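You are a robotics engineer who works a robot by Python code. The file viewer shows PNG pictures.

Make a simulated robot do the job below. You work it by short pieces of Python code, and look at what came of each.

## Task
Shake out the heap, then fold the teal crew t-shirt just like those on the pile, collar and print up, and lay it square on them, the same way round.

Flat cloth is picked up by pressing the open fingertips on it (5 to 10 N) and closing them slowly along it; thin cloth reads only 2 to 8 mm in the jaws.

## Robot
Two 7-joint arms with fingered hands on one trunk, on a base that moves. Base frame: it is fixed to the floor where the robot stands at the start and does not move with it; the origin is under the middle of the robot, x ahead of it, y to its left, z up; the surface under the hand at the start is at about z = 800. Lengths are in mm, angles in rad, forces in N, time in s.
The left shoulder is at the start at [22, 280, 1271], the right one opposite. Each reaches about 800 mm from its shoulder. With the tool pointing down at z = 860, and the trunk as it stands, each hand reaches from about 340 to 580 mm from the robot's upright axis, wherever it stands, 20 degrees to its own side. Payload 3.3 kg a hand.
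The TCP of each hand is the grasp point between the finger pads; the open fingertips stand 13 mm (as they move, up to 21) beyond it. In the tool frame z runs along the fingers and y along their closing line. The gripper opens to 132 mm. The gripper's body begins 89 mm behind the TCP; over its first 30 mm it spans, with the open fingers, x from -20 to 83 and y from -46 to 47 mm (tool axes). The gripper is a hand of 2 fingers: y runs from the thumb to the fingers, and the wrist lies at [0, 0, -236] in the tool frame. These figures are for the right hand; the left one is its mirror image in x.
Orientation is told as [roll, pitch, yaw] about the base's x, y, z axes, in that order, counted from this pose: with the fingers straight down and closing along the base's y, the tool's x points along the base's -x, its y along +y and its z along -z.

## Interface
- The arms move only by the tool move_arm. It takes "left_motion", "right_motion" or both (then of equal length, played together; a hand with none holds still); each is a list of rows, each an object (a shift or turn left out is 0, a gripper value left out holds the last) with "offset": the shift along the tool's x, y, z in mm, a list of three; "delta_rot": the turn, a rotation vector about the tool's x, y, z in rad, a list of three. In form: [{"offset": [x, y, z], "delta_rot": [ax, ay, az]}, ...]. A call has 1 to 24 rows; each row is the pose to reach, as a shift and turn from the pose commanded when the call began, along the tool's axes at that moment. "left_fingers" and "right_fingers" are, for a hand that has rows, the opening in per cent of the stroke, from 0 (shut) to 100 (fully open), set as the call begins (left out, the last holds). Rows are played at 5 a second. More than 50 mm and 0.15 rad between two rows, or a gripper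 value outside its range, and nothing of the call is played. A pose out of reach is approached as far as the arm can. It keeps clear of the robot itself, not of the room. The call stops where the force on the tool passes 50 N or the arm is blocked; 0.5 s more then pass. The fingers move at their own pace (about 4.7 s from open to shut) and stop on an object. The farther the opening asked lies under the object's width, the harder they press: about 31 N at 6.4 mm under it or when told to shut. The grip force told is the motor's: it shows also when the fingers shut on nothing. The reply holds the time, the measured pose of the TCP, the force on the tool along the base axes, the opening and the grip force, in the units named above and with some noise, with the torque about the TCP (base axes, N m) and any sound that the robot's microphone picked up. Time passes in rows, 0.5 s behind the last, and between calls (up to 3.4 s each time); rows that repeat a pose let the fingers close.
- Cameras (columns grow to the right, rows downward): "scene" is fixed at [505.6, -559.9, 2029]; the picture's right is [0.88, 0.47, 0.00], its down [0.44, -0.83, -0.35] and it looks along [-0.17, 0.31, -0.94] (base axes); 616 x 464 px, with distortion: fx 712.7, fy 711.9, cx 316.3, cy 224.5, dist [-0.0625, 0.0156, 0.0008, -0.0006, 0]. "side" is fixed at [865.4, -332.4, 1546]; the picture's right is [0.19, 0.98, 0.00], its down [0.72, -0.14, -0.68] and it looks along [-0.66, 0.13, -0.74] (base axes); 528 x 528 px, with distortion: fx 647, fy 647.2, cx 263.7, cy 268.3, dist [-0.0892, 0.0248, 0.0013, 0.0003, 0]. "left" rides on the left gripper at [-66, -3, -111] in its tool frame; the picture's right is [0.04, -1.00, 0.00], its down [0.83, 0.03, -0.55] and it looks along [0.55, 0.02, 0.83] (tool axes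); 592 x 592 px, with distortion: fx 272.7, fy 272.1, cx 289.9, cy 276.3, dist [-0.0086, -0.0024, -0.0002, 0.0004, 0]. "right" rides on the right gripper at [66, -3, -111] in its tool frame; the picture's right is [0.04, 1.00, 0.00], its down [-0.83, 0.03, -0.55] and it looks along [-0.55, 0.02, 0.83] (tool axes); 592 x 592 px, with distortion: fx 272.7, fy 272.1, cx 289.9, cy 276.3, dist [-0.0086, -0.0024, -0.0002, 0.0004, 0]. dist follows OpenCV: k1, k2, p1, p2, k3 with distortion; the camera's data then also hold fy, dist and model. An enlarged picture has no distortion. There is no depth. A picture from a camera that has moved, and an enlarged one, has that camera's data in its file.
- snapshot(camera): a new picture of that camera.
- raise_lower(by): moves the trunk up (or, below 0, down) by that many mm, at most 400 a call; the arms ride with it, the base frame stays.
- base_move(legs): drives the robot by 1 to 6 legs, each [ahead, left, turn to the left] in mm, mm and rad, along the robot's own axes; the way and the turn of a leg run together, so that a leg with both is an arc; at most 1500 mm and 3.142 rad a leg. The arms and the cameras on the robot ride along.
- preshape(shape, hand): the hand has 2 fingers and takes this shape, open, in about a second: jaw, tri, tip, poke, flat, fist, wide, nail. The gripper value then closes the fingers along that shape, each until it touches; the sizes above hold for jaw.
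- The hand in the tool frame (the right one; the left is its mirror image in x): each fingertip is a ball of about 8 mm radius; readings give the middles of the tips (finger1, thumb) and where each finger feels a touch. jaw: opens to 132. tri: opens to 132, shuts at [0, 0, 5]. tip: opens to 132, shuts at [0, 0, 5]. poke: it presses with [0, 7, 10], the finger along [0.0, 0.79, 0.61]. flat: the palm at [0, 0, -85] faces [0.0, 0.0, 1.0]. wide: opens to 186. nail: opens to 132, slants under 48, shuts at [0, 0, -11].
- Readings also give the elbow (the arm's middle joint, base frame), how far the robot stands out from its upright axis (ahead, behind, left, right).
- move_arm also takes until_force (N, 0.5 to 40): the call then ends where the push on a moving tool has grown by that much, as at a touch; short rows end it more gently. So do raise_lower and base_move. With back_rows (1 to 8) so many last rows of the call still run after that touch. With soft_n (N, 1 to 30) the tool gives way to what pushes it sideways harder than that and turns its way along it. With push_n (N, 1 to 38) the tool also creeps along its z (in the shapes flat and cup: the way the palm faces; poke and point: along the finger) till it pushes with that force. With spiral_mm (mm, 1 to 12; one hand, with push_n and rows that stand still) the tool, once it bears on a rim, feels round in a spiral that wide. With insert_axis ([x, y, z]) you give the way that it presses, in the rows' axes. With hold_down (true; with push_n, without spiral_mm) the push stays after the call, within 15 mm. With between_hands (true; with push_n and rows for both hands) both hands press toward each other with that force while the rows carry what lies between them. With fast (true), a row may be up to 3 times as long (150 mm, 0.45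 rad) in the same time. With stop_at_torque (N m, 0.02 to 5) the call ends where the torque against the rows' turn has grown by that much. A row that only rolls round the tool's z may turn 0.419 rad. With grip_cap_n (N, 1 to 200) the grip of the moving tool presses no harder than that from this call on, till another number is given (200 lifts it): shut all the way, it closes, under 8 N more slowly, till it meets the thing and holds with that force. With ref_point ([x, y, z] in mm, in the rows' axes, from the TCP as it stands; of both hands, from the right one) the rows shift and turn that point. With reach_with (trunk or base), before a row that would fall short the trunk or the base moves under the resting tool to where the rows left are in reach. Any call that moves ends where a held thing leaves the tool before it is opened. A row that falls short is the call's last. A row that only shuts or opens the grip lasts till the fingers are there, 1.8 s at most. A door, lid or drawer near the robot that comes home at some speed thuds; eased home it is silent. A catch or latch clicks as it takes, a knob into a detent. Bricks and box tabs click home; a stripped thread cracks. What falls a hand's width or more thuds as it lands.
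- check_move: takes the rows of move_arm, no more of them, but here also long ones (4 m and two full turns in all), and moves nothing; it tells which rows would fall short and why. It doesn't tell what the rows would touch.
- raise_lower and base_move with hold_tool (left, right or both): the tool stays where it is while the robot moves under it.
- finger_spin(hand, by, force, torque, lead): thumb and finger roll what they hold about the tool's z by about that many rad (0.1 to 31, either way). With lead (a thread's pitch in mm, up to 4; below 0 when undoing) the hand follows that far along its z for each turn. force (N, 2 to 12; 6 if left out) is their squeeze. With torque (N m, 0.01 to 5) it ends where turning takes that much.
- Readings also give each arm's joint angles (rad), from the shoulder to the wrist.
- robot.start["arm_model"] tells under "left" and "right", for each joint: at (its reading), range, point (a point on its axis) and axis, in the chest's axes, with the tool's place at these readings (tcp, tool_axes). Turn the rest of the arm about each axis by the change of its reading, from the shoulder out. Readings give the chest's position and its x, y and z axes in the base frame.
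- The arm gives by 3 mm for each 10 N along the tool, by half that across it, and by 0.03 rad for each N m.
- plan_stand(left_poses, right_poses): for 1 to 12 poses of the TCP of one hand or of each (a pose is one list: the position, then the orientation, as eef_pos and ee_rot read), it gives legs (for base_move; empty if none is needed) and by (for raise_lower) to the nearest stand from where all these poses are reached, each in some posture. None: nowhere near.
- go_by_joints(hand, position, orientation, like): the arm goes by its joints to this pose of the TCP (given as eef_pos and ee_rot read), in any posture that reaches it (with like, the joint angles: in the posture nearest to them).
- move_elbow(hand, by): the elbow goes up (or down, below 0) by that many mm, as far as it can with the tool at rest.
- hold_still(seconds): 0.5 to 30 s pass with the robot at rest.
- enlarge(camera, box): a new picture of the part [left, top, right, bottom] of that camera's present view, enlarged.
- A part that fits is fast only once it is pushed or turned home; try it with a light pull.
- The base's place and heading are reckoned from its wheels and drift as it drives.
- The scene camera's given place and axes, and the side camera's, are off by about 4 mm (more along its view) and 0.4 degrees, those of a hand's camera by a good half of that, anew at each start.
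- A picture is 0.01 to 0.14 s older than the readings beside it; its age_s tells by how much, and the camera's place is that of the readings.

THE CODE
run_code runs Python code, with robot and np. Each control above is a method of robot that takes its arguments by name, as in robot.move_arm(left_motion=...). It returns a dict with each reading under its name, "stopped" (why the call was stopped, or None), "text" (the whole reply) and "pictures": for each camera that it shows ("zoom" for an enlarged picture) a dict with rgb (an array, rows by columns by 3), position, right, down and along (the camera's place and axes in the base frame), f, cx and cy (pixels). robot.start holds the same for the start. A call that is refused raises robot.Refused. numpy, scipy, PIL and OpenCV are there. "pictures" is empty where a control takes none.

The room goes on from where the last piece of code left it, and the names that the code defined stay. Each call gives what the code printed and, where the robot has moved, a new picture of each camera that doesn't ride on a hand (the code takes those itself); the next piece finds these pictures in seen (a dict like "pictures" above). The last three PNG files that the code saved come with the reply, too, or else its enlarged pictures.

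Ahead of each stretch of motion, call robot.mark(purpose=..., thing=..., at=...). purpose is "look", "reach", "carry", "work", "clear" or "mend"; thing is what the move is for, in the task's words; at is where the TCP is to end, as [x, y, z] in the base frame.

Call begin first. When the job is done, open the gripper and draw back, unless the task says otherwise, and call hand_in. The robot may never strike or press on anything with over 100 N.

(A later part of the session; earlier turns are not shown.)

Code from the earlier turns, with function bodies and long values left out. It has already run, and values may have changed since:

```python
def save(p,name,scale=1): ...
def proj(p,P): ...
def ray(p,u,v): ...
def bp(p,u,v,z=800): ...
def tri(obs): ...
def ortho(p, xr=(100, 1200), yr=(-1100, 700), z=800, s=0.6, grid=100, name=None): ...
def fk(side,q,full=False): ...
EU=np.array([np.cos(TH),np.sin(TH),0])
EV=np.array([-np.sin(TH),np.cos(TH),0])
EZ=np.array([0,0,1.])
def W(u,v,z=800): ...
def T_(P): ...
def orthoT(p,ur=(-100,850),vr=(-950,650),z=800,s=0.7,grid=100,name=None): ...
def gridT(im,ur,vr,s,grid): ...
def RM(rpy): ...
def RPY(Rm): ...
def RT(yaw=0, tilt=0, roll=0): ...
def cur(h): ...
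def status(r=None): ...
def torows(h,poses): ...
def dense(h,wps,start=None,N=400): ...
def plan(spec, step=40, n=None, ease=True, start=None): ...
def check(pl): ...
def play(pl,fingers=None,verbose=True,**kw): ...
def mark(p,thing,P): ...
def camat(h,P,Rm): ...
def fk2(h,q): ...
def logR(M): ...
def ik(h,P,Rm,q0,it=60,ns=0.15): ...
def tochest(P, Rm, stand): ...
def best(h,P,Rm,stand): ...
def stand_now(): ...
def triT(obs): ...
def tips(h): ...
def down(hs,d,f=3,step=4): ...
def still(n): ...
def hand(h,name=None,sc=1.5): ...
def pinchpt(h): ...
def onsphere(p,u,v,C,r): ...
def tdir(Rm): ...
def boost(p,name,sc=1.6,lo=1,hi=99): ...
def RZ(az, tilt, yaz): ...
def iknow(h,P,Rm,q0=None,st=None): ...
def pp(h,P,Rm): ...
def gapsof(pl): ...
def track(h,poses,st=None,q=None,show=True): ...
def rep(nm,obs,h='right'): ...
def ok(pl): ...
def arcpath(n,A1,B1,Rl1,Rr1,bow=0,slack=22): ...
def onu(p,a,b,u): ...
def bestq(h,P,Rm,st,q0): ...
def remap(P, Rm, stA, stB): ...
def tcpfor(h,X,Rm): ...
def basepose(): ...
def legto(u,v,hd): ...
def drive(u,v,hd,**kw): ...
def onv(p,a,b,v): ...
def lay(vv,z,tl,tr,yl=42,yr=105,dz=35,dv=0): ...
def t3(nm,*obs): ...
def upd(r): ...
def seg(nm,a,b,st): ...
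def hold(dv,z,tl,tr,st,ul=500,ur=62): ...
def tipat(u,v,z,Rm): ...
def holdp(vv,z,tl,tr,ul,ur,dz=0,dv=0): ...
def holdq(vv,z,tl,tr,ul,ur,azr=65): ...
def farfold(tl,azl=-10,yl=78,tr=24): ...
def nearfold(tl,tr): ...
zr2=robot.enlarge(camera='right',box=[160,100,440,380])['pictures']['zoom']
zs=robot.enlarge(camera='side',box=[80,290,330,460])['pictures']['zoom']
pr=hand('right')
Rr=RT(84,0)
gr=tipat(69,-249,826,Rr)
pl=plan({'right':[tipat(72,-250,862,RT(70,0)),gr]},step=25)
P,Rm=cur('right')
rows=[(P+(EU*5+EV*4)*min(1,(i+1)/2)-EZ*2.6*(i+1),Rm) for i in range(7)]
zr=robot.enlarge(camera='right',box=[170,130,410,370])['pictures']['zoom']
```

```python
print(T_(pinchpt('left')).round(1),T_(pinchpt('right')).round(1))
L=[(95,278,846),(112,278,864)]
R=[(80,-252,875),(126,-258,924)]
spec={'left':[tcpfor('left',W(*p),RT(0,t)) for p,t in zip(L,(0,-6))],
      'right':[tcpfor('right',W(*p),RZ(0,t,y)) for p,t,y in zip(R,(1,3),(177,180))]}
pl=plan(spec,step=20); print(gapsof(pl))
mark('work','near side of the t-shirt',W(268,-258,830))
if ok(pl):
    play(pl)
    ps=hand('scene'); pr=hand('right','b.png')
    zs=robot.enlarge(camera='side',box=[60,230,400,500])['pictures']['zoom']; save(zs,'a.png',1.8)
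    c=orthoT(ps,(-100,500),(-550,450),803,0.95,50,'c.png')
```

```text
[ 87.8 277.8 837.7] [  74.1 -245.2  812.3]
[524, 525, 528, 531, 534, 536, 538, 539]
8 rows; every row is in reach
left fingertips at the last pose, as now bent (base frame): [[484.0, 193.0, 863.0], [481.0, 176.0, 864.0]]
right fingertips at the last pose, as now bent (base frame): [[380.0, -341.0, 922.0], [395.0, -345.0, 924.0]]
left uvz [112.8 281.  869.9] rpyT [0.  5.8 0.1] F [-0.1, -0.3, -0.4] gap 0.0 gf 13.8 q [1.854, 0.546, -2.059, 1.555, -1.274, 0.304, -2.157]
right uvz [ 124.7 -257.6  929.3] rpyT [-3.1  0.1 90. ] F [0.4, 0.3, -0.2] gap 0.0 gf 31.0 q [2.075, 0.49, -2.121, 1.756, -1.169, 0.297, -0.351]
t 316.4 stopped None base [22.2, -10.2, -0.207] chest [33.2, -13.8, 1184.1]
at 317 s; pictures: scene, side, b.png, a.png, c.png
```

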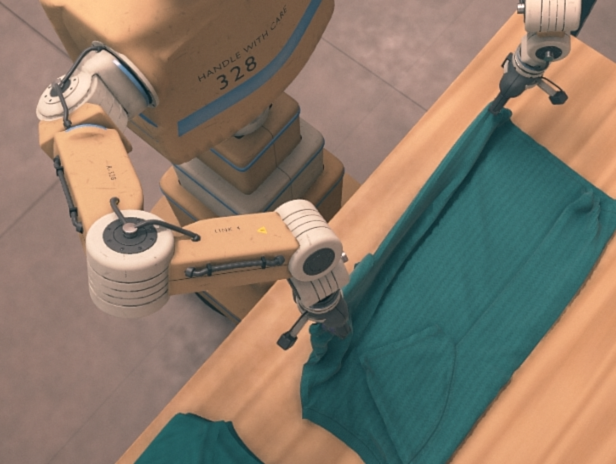

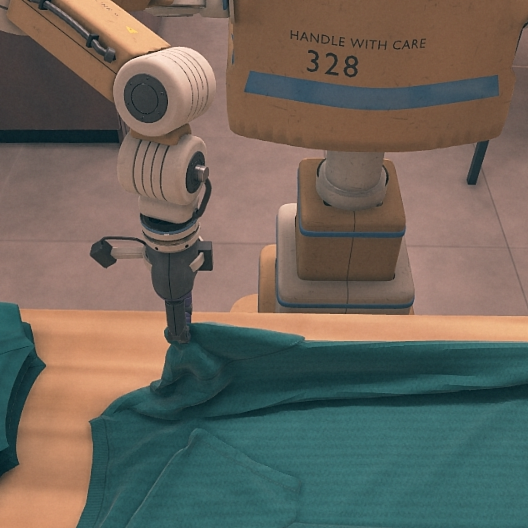

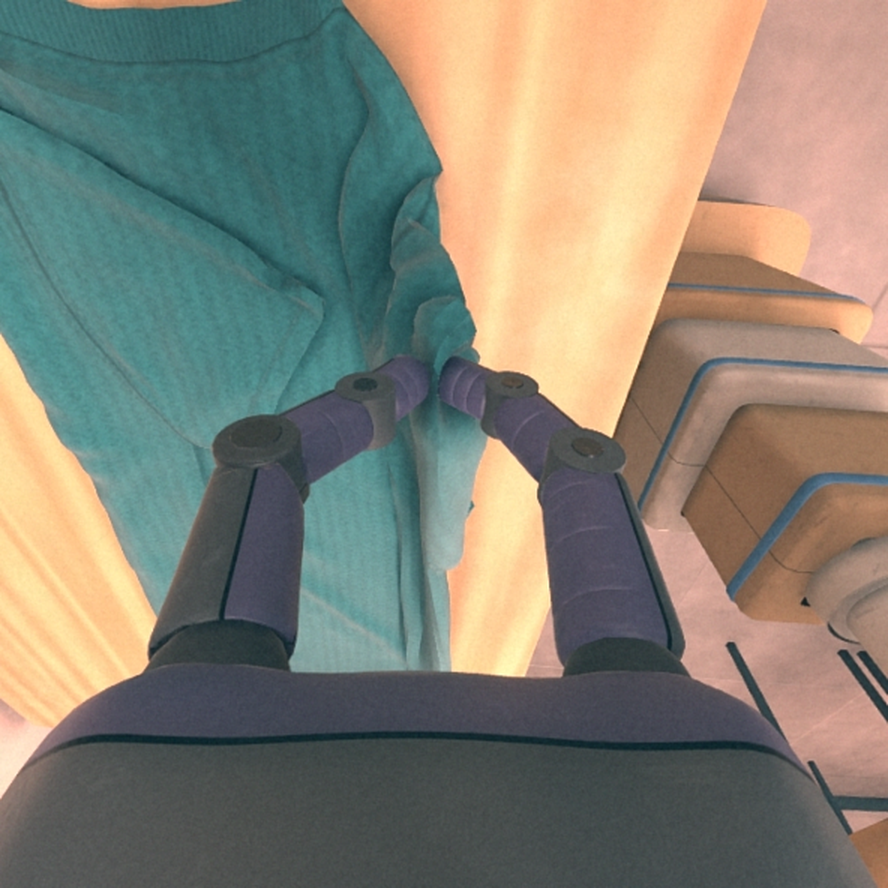

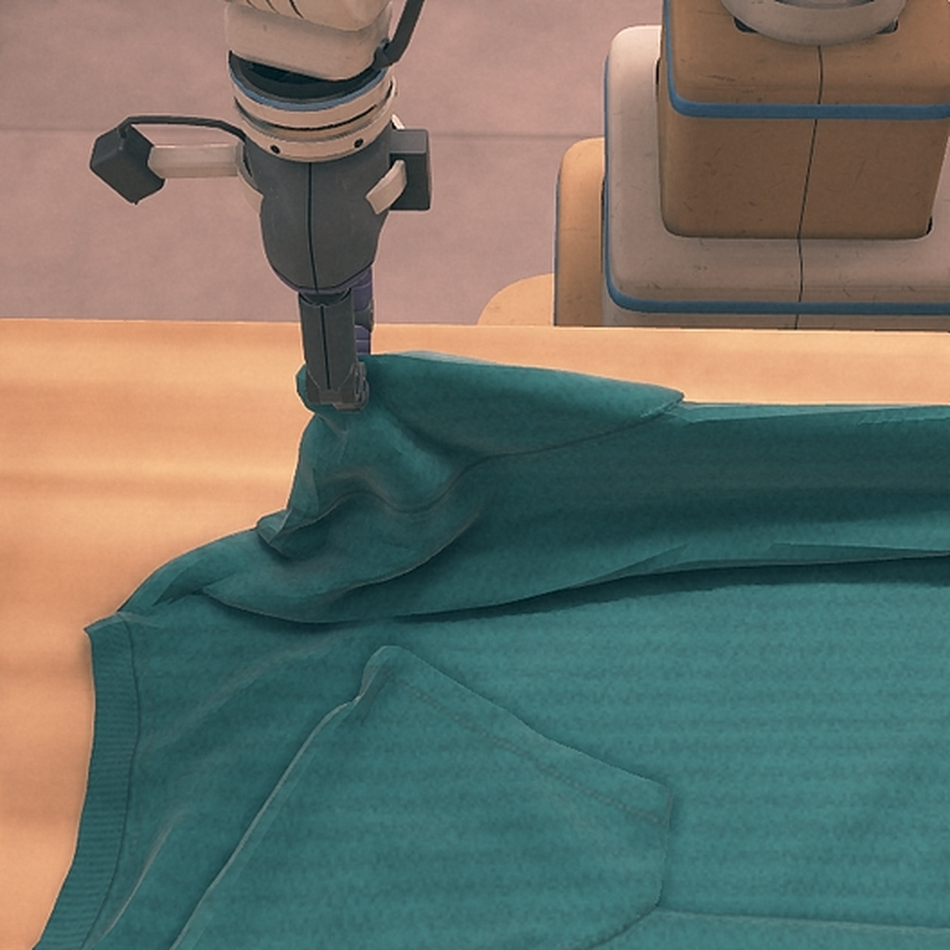

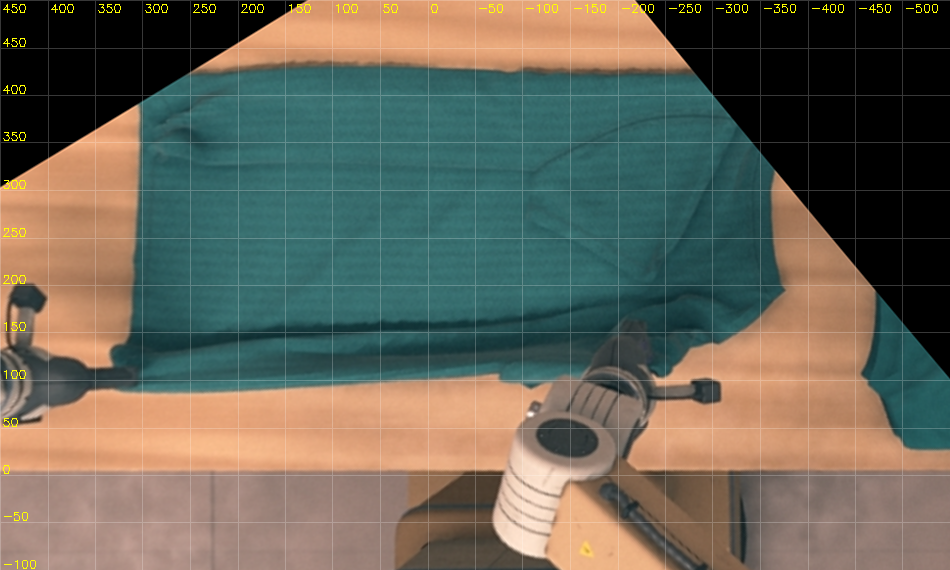

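```python
pL=hand('left','a.png')
z1=robot.enlarge(camera='scene',box=[280,230,460,440])['pictures']['zoom']; save(z1,'b.png',1.6)
z2=robot.enlarge(camera='right',box=[180,0,400,290])['pictures']['zoom']; save(z2,'c.png',1.6)
```

```text
at 317 s; pictures: a.png, b.png, c.png
```

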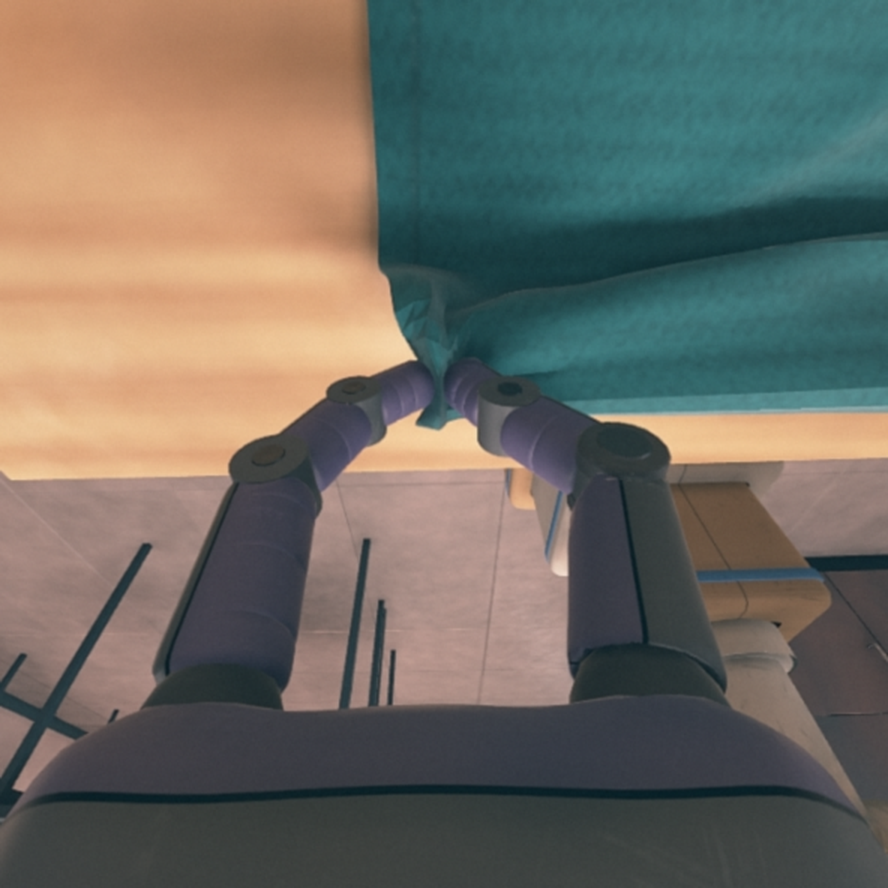

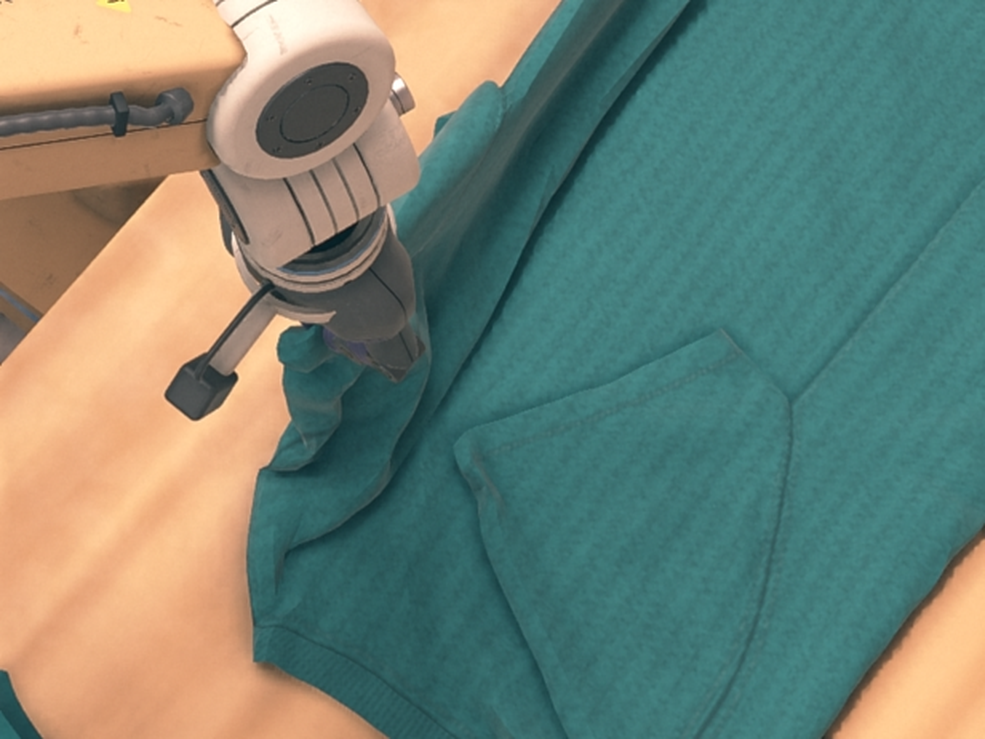

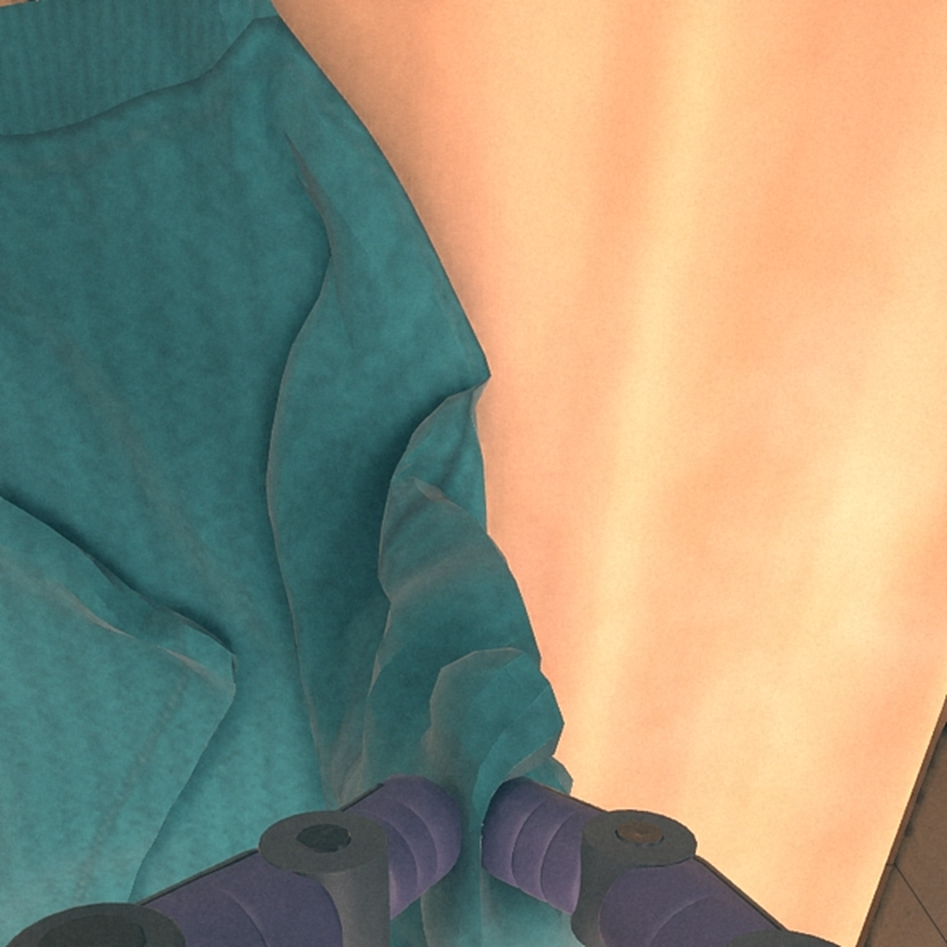

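```python
L=[(82,278,856),(56,277,834)]
R=[(60,-264,895),(2,-266,842)]
spec={'left':[tcpfor('left',W(*p),RT(0,t)) for p,t in zip(L,(3,12))],
      'right':[tcpfor('right',W(*p),RZ(0,t,y)) for p,t,y in zip(R,(3,3),(180,180))]}
pl=plan(spec,step=22); print(gapsof(pl))
mark('mend','near side of the t-shirt',pl['right'][-1][0])
if ok(pl):
    play(pl)
    ps=hand('scene'); pr=hand('right','b.png')
    zs=robot.enlarge(camera='side',box=[60,230,400,500])['pictures']['zoom']; save(zs,'a.png',1.8)
    c=orthoT(ps,(-100,500),(-550,450),803,0.95,50,'c.png')
```

```text
[539, 541, 542, 544, 544, 545, 545, 545]
8 rows; every row is in reach
left fingertips at the last pose, as now bent (base frame): [[429.0, 204.0, 833.0], [425.0, 187.0, 834.0]]
right fingertips at the last pose, as now bent (base frame): [[258.0, -325.0, 840.0], [273.0, -328.0, 843.0]]
left uvz [ 54.1 280.9 839. ] rpyT [ -0.1 -11.6   0. ] F [-0.4, -0.7, 0.1] gap 0.0 gf 13.8 q [1.796, 0.794, -2.053, 2.206, -1.171, -0.286, -1.784]
right uvz [   1.6 -266.3  847.7] rpyT [-2.9 -0.3 90. ] F [0.6, 0.6, -0.2] gap 0.0 gf 31.0 q [1.943, 0.634, -2.197, 2.299, -1.073, -0.112, -0.012]
t 319.2 stopped None base [22.2, -10.2, -0.207] chest [32.6, -13.8, 1183.2]
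at 319 s; pictures: scene, side, b.png, a.png, c.png
```

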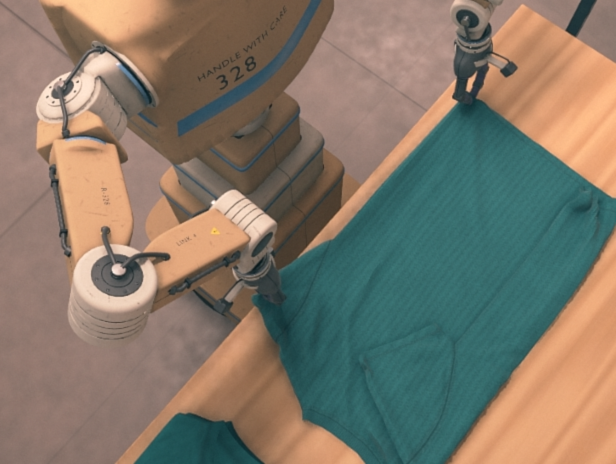

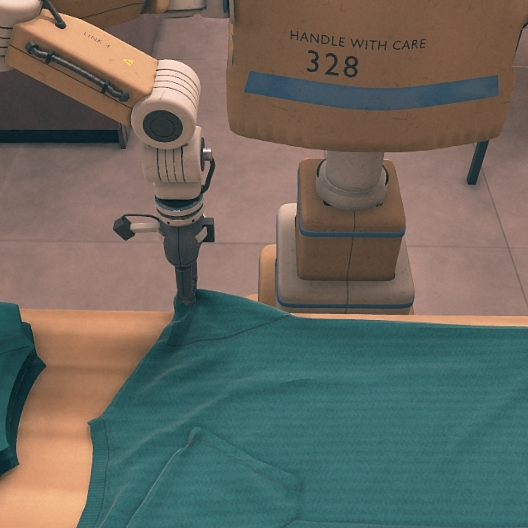

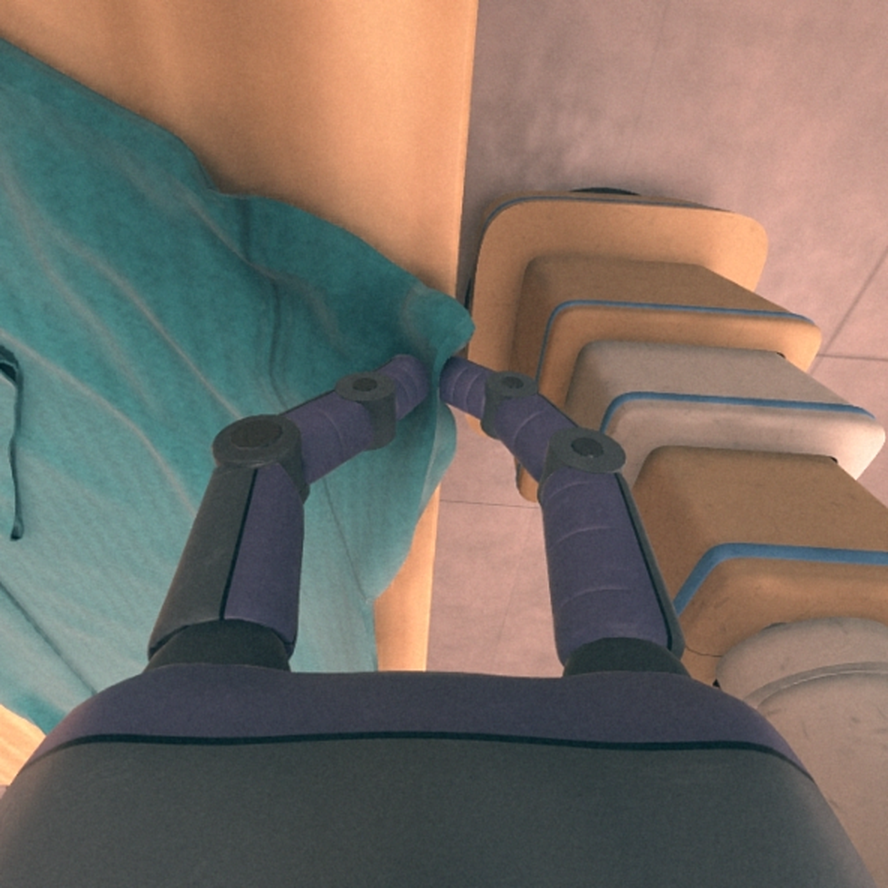

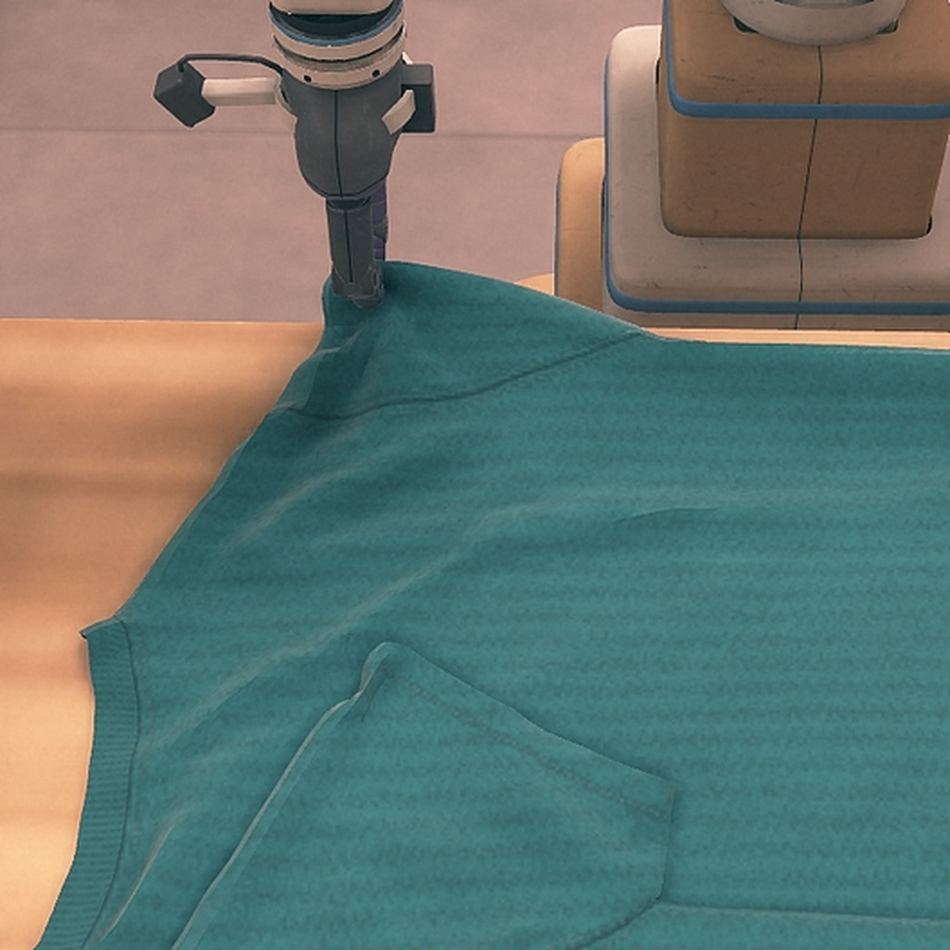

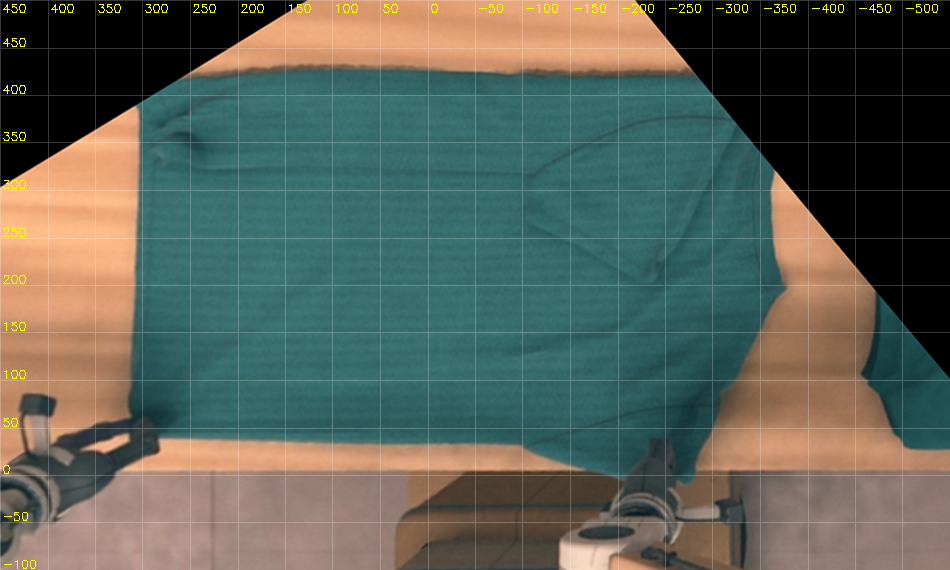

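```python
L=[(88,277,854),(122,277,866),(156,277,853),(182,277,830)]
R=[(66,-264,896),(136,-260,931),(205,-260,890),(262,-262,834)]
spec={'left':[tcpfor('left',W(*p),RT(0,t)) for p,t in zip(L,(4,-4,-8,-9))],
      'right':[tcpfor('right',W(*p),RZ(0,t,180)) for p,t in zip(R,(3,3,5,9))]}
pl=plan(spec,step=20); print(gapsof(pl)); track('left',pl['left']); track('right',pl['right'])
mark('work','near side of the t-shirt',pl['right'][-1][0])
if ok(pl):
    play(pl)
    ps=hand('scene'); pr=hand('right','b.png')
    zs=robot.enlarge(camera='scene',box=[280,100,616,464])['pictures']['zoom']; save(zs,'a.png',1.6)
    c=orthoT(ps,(-100,500),(-550,450),803,0.95,50,'c.png')
```

```text
[545, 545, 544, 543, 543, 542, 541, 541, 541, 540, 540, 540, 540, 540, 541, 542, 544, 544]
left maxerr 0.0 minmargin 0.16 qend [ 1.68  0.15 -2.41  0.8  -1.15  0.73 -2.45]
right maxerr 0.0 minmargin 0.26 qend [ 1.63  0.17 -2.14  0.76 -1.08  0.34 -0.87]
18 rows; every row is in reach
left fingertips at the last pose, as now bent (base frame): [[552.0, 178.0, 830.0], [549.0, 161.0, 831.0]]
right fingertips at the last pose, as now bent (base frame): [[514.0, -373.0, 832.0], [529.0, -376.0, 837.0]]
left uvz [182.4 280.8 835.3] rpyT [ 0.   9.  -0.1] F [-0.1, -0.1, -0.1] gap 0.0 gf 14.5 q [1.696, 0.192, -2.281, 0.791, -1.25, 0.632, -2.525]
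right uvz [ 261.7 -261.2  839.8] rpyT [-9.4  0.3 90. ] F [0.2, 0.7, 0.1] gap 0.0 gf 31.0 q [1.731, 0.187, -2.264, 0.911, -0.967, 0.372, -0.721]
t 324.2 stopped None base [22.2, -10.2, -0.207] chest [34.1, -14.1, 1184.2]
at 325 s; pictures: scene, side, b.png, a.png, c.png
```

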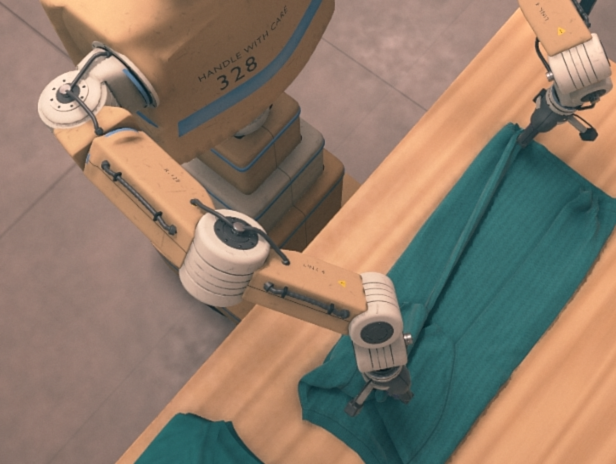

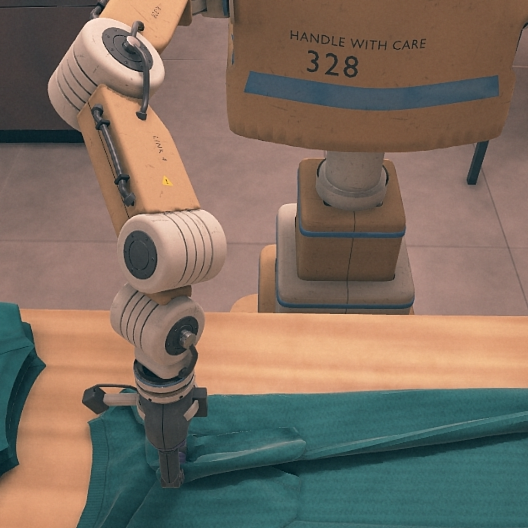

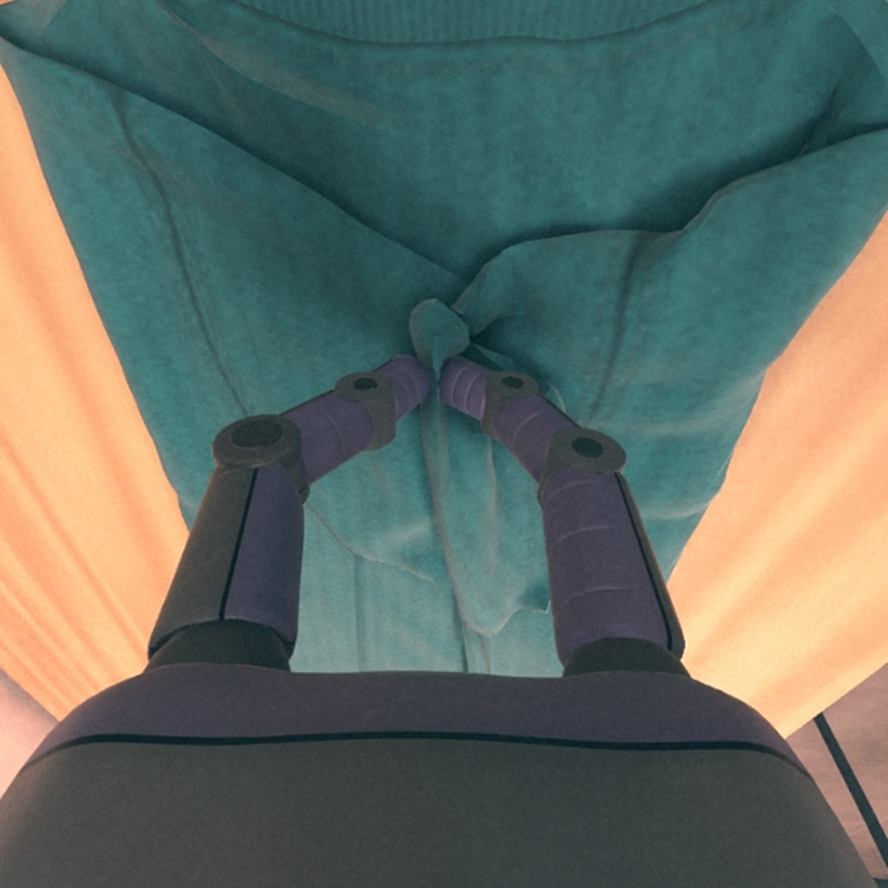

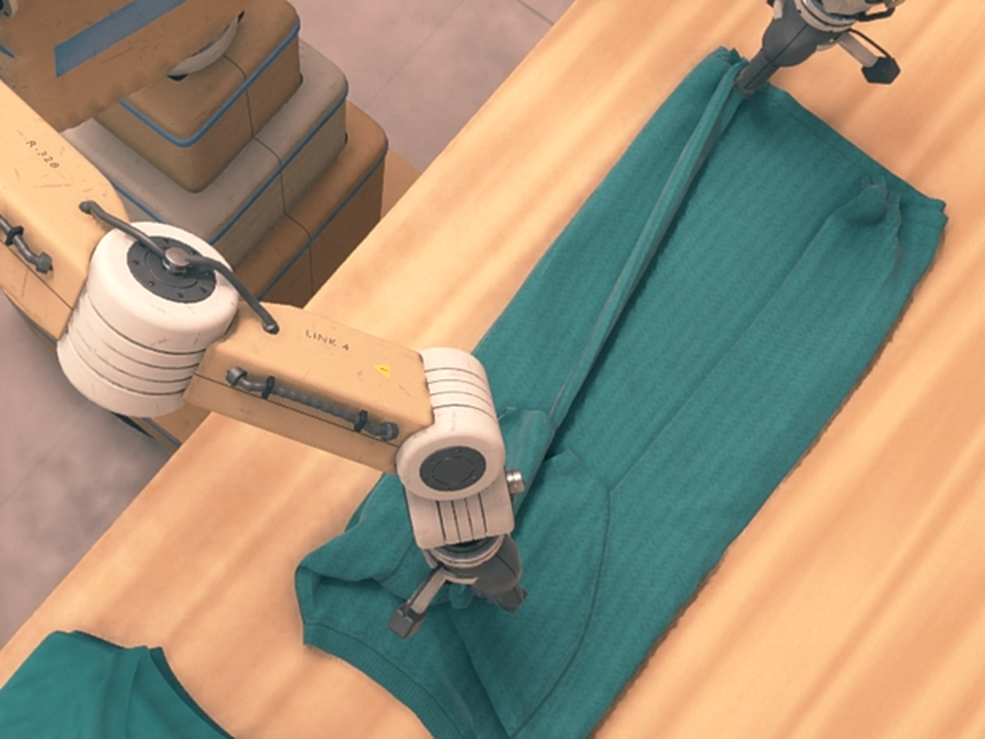

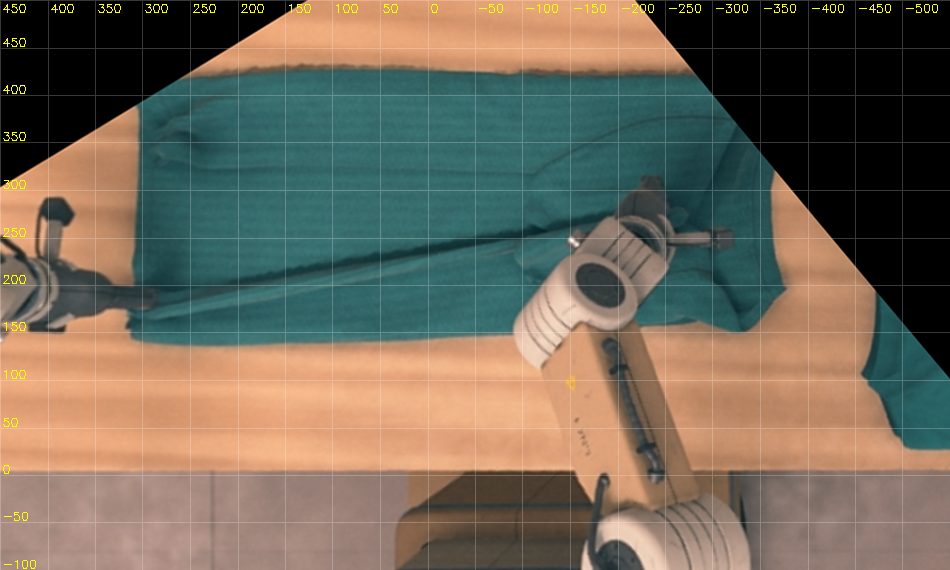

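```python
zs=robot.enlarge(camera='side',box=[70,360,330,528])['pictures']['zoom']; save(zs,'a.png',1.8)
zr=robot.enlarge(camera='right',box=[270,0,592,440])['pictures']['zoom']; save(zr,'b.png',1.6)
z1=robot.enlarge(camera='scene',box=[280,280,460,460])['pictures']['zoom']; save(z1,'c.png',1.5)
```

```text
at 325 s; pictures: a.png, b.png, c.png
```

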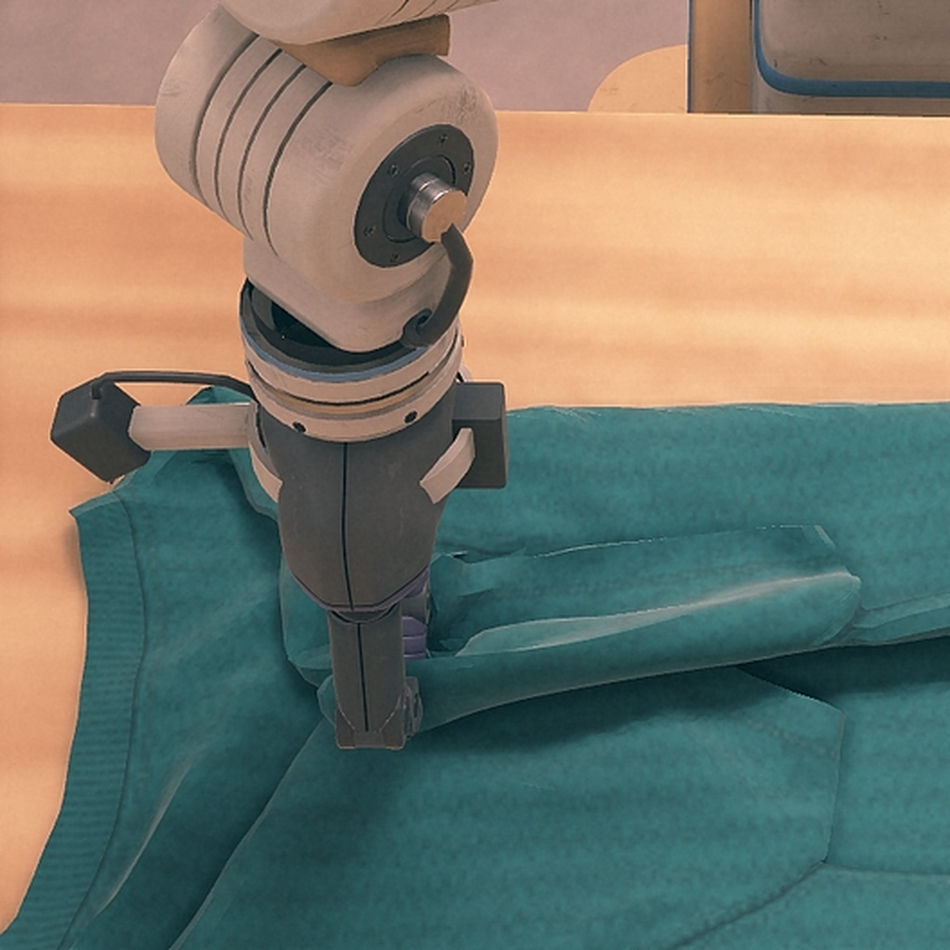

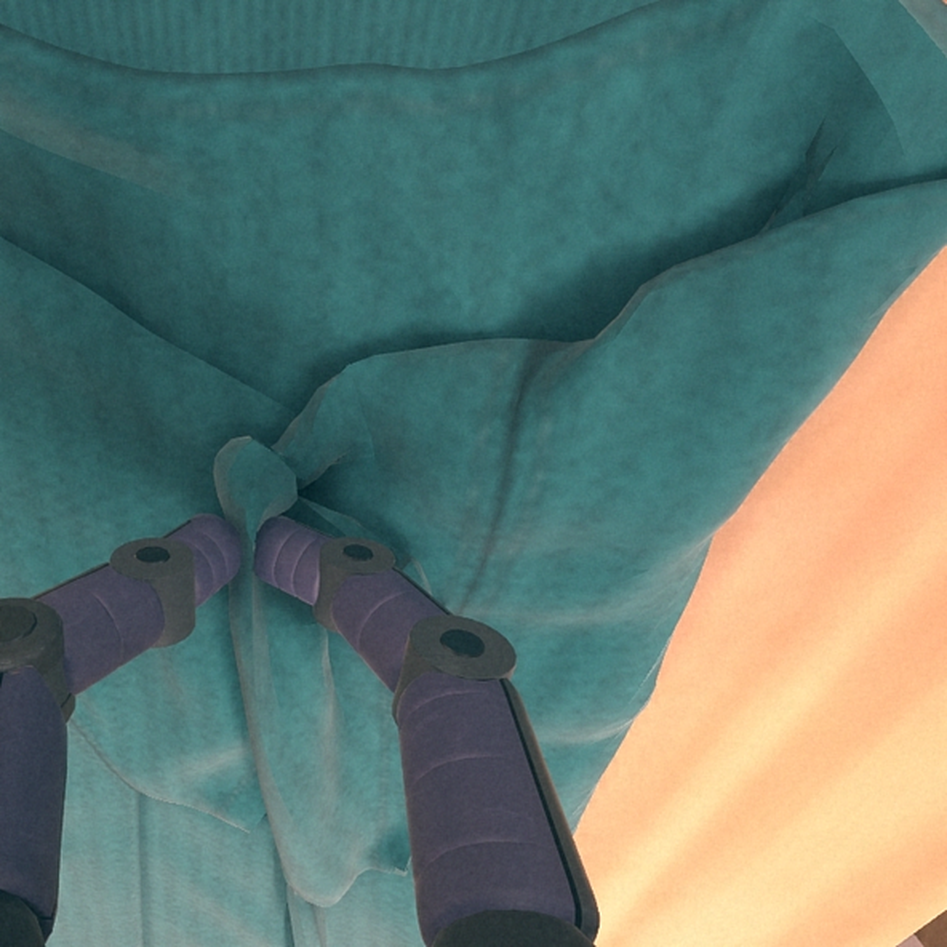

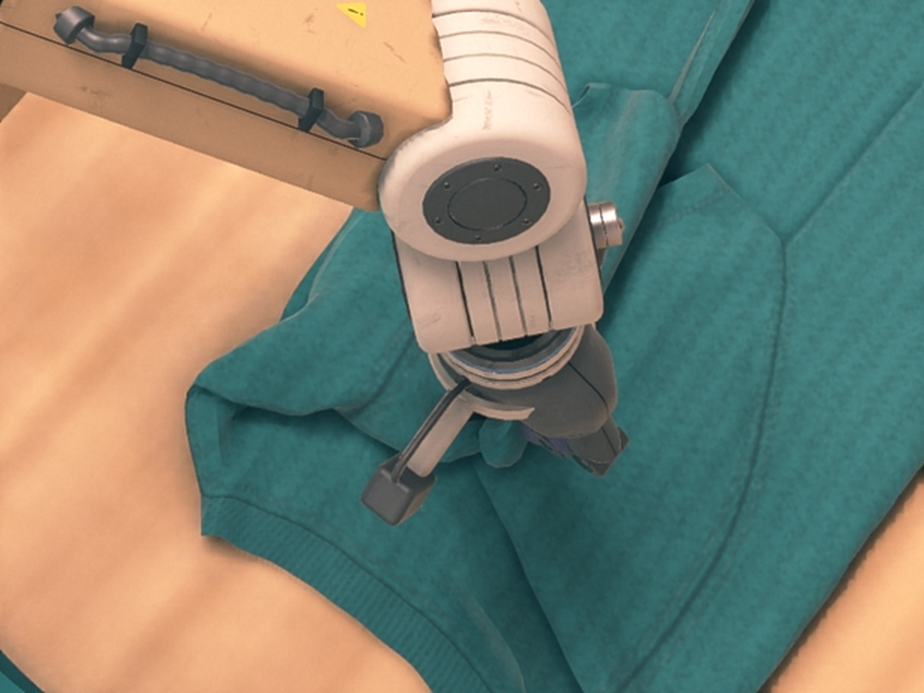

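```python
Pl,Rl=cur('left'); Pr,Rr=cur('right')
mark('clear','near side of the t-shirt',Pr+EZ*70-EU*30)
rl=[(Pl+EU*d,Rl) for d in(2,5,8,10)]+[(Pl+EU*d+EZ*z,Rl) for d,z in((14,8),(18,22),(20,42),(20,60),(20,68))]
rr=[(Pr,Rr)]*4+[(Pr+EZ*z-EU*d,Rr) for d,z in((0,8),(3,22),(12,42),(24,60),(30,68))]
pl={'left':rl,'right':rr}
if ok(pl):
    play(pl,fingers={'left':26,'right':26})
    ps=hand('scene'); pr=hand('right','b.png')
    zs=robot.enlarge(camera='scene',box=[280,100,616,464])['pictures']['zoom']; save(zs,'a.png',1.6)
    c=orthoT(ps,(-100,500),(-550,450),803,0.95,50,'c.png')
```

```text
9 rows; every row is in reach
left fingertips at the last pose, as now bent (base frame): [[572.0, 173.0, 898.0], [568.0, 157.0, 899.0]]
right fingertips at the last pose, as now bent (base frame): [[484.0, -367.0, 901.0], [500.0, -370.0, 905.0]]
left uvz [201.4 279.8 903.6] rpyT [ 0.1  9.  -0.1] F [0.0, 0.5, -0.2] gap 35.5 gf 0.1 q [1.824, 0.065, -2.55, 0.66, -1.257, 0.967, -2.578]
right uvz [ 231.6 -262.2  908.4] rpyT [-9.5  0.3 90. ] F [0.1, 0.1, -0.4] gap 35.8 gf 0.0 q [1.908, 0.33, -2.122, 1.223, -1.134, 0.288, -0.654]
t 327.2 stopped None base [22.2, -10.2, -0.207] chest [34.0, -14.5, 1183.2]
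at 327 s; pictures: scene, side, b.png, a.png, c.png
```

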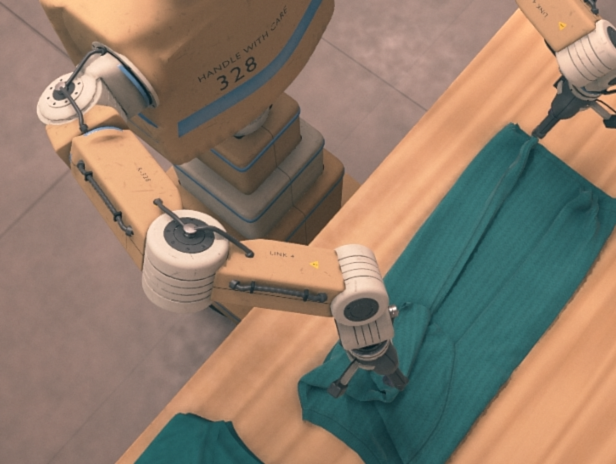

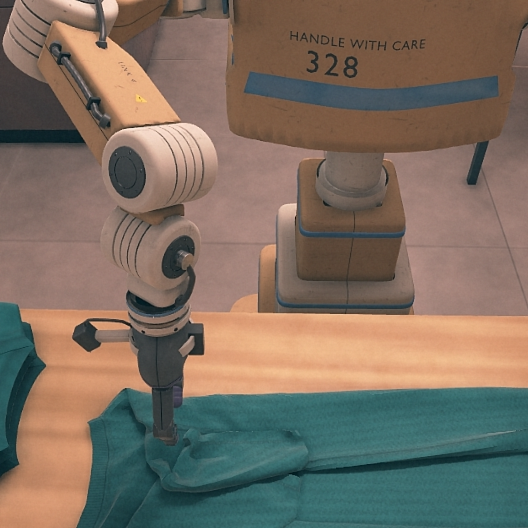

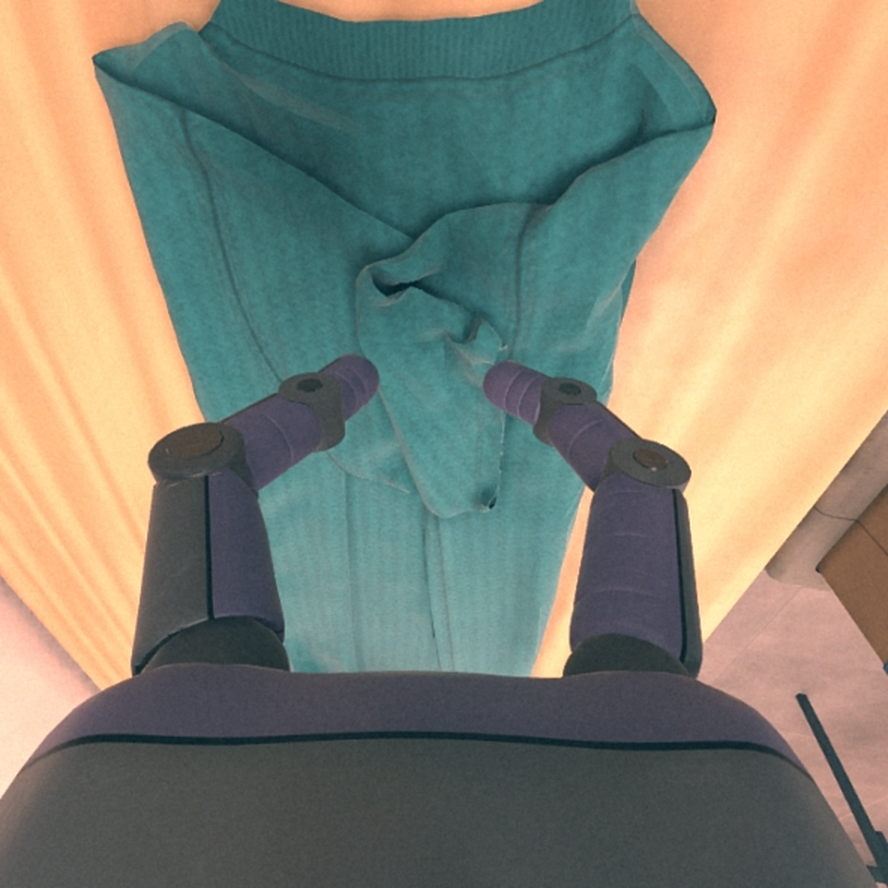

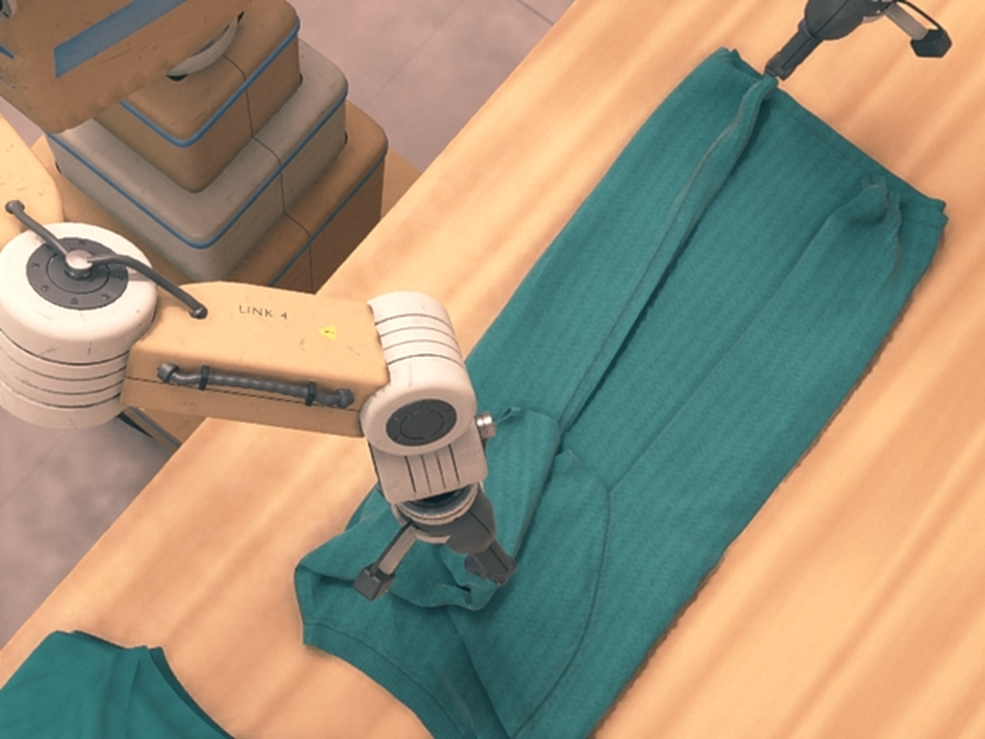

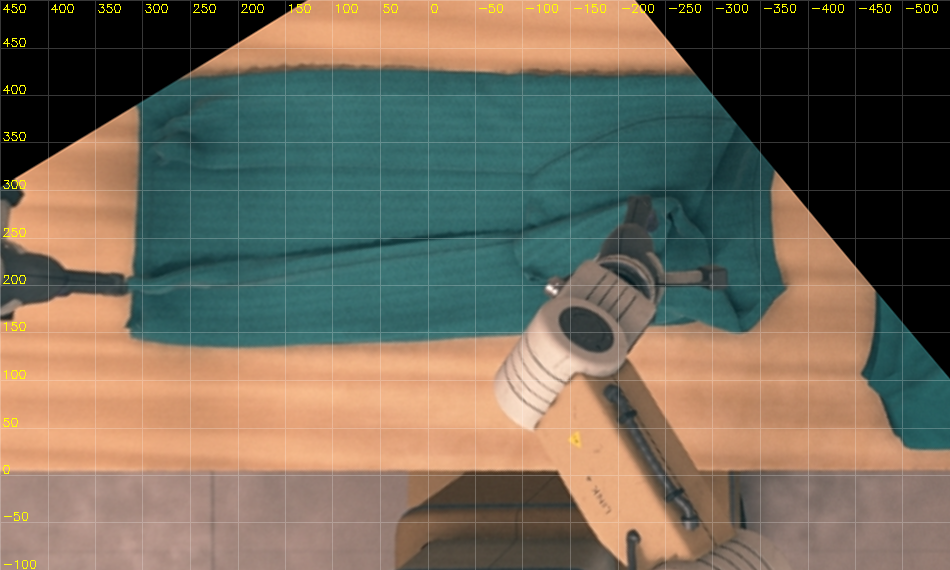

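```python
pL=hand('left','a.png')
zr=robot.enlarge(camera='right',box=[210,110,410,360])['pictures']['zoom']; save(zr,'b.png',1.6)
zs=robot.enlarge(camera='side',box=[110,380,330,528])['pictures']['zoom']; save(zs,'c.png',1.8)
```

```text
at 327 s; pictures: a.png, b.png, c.png
```

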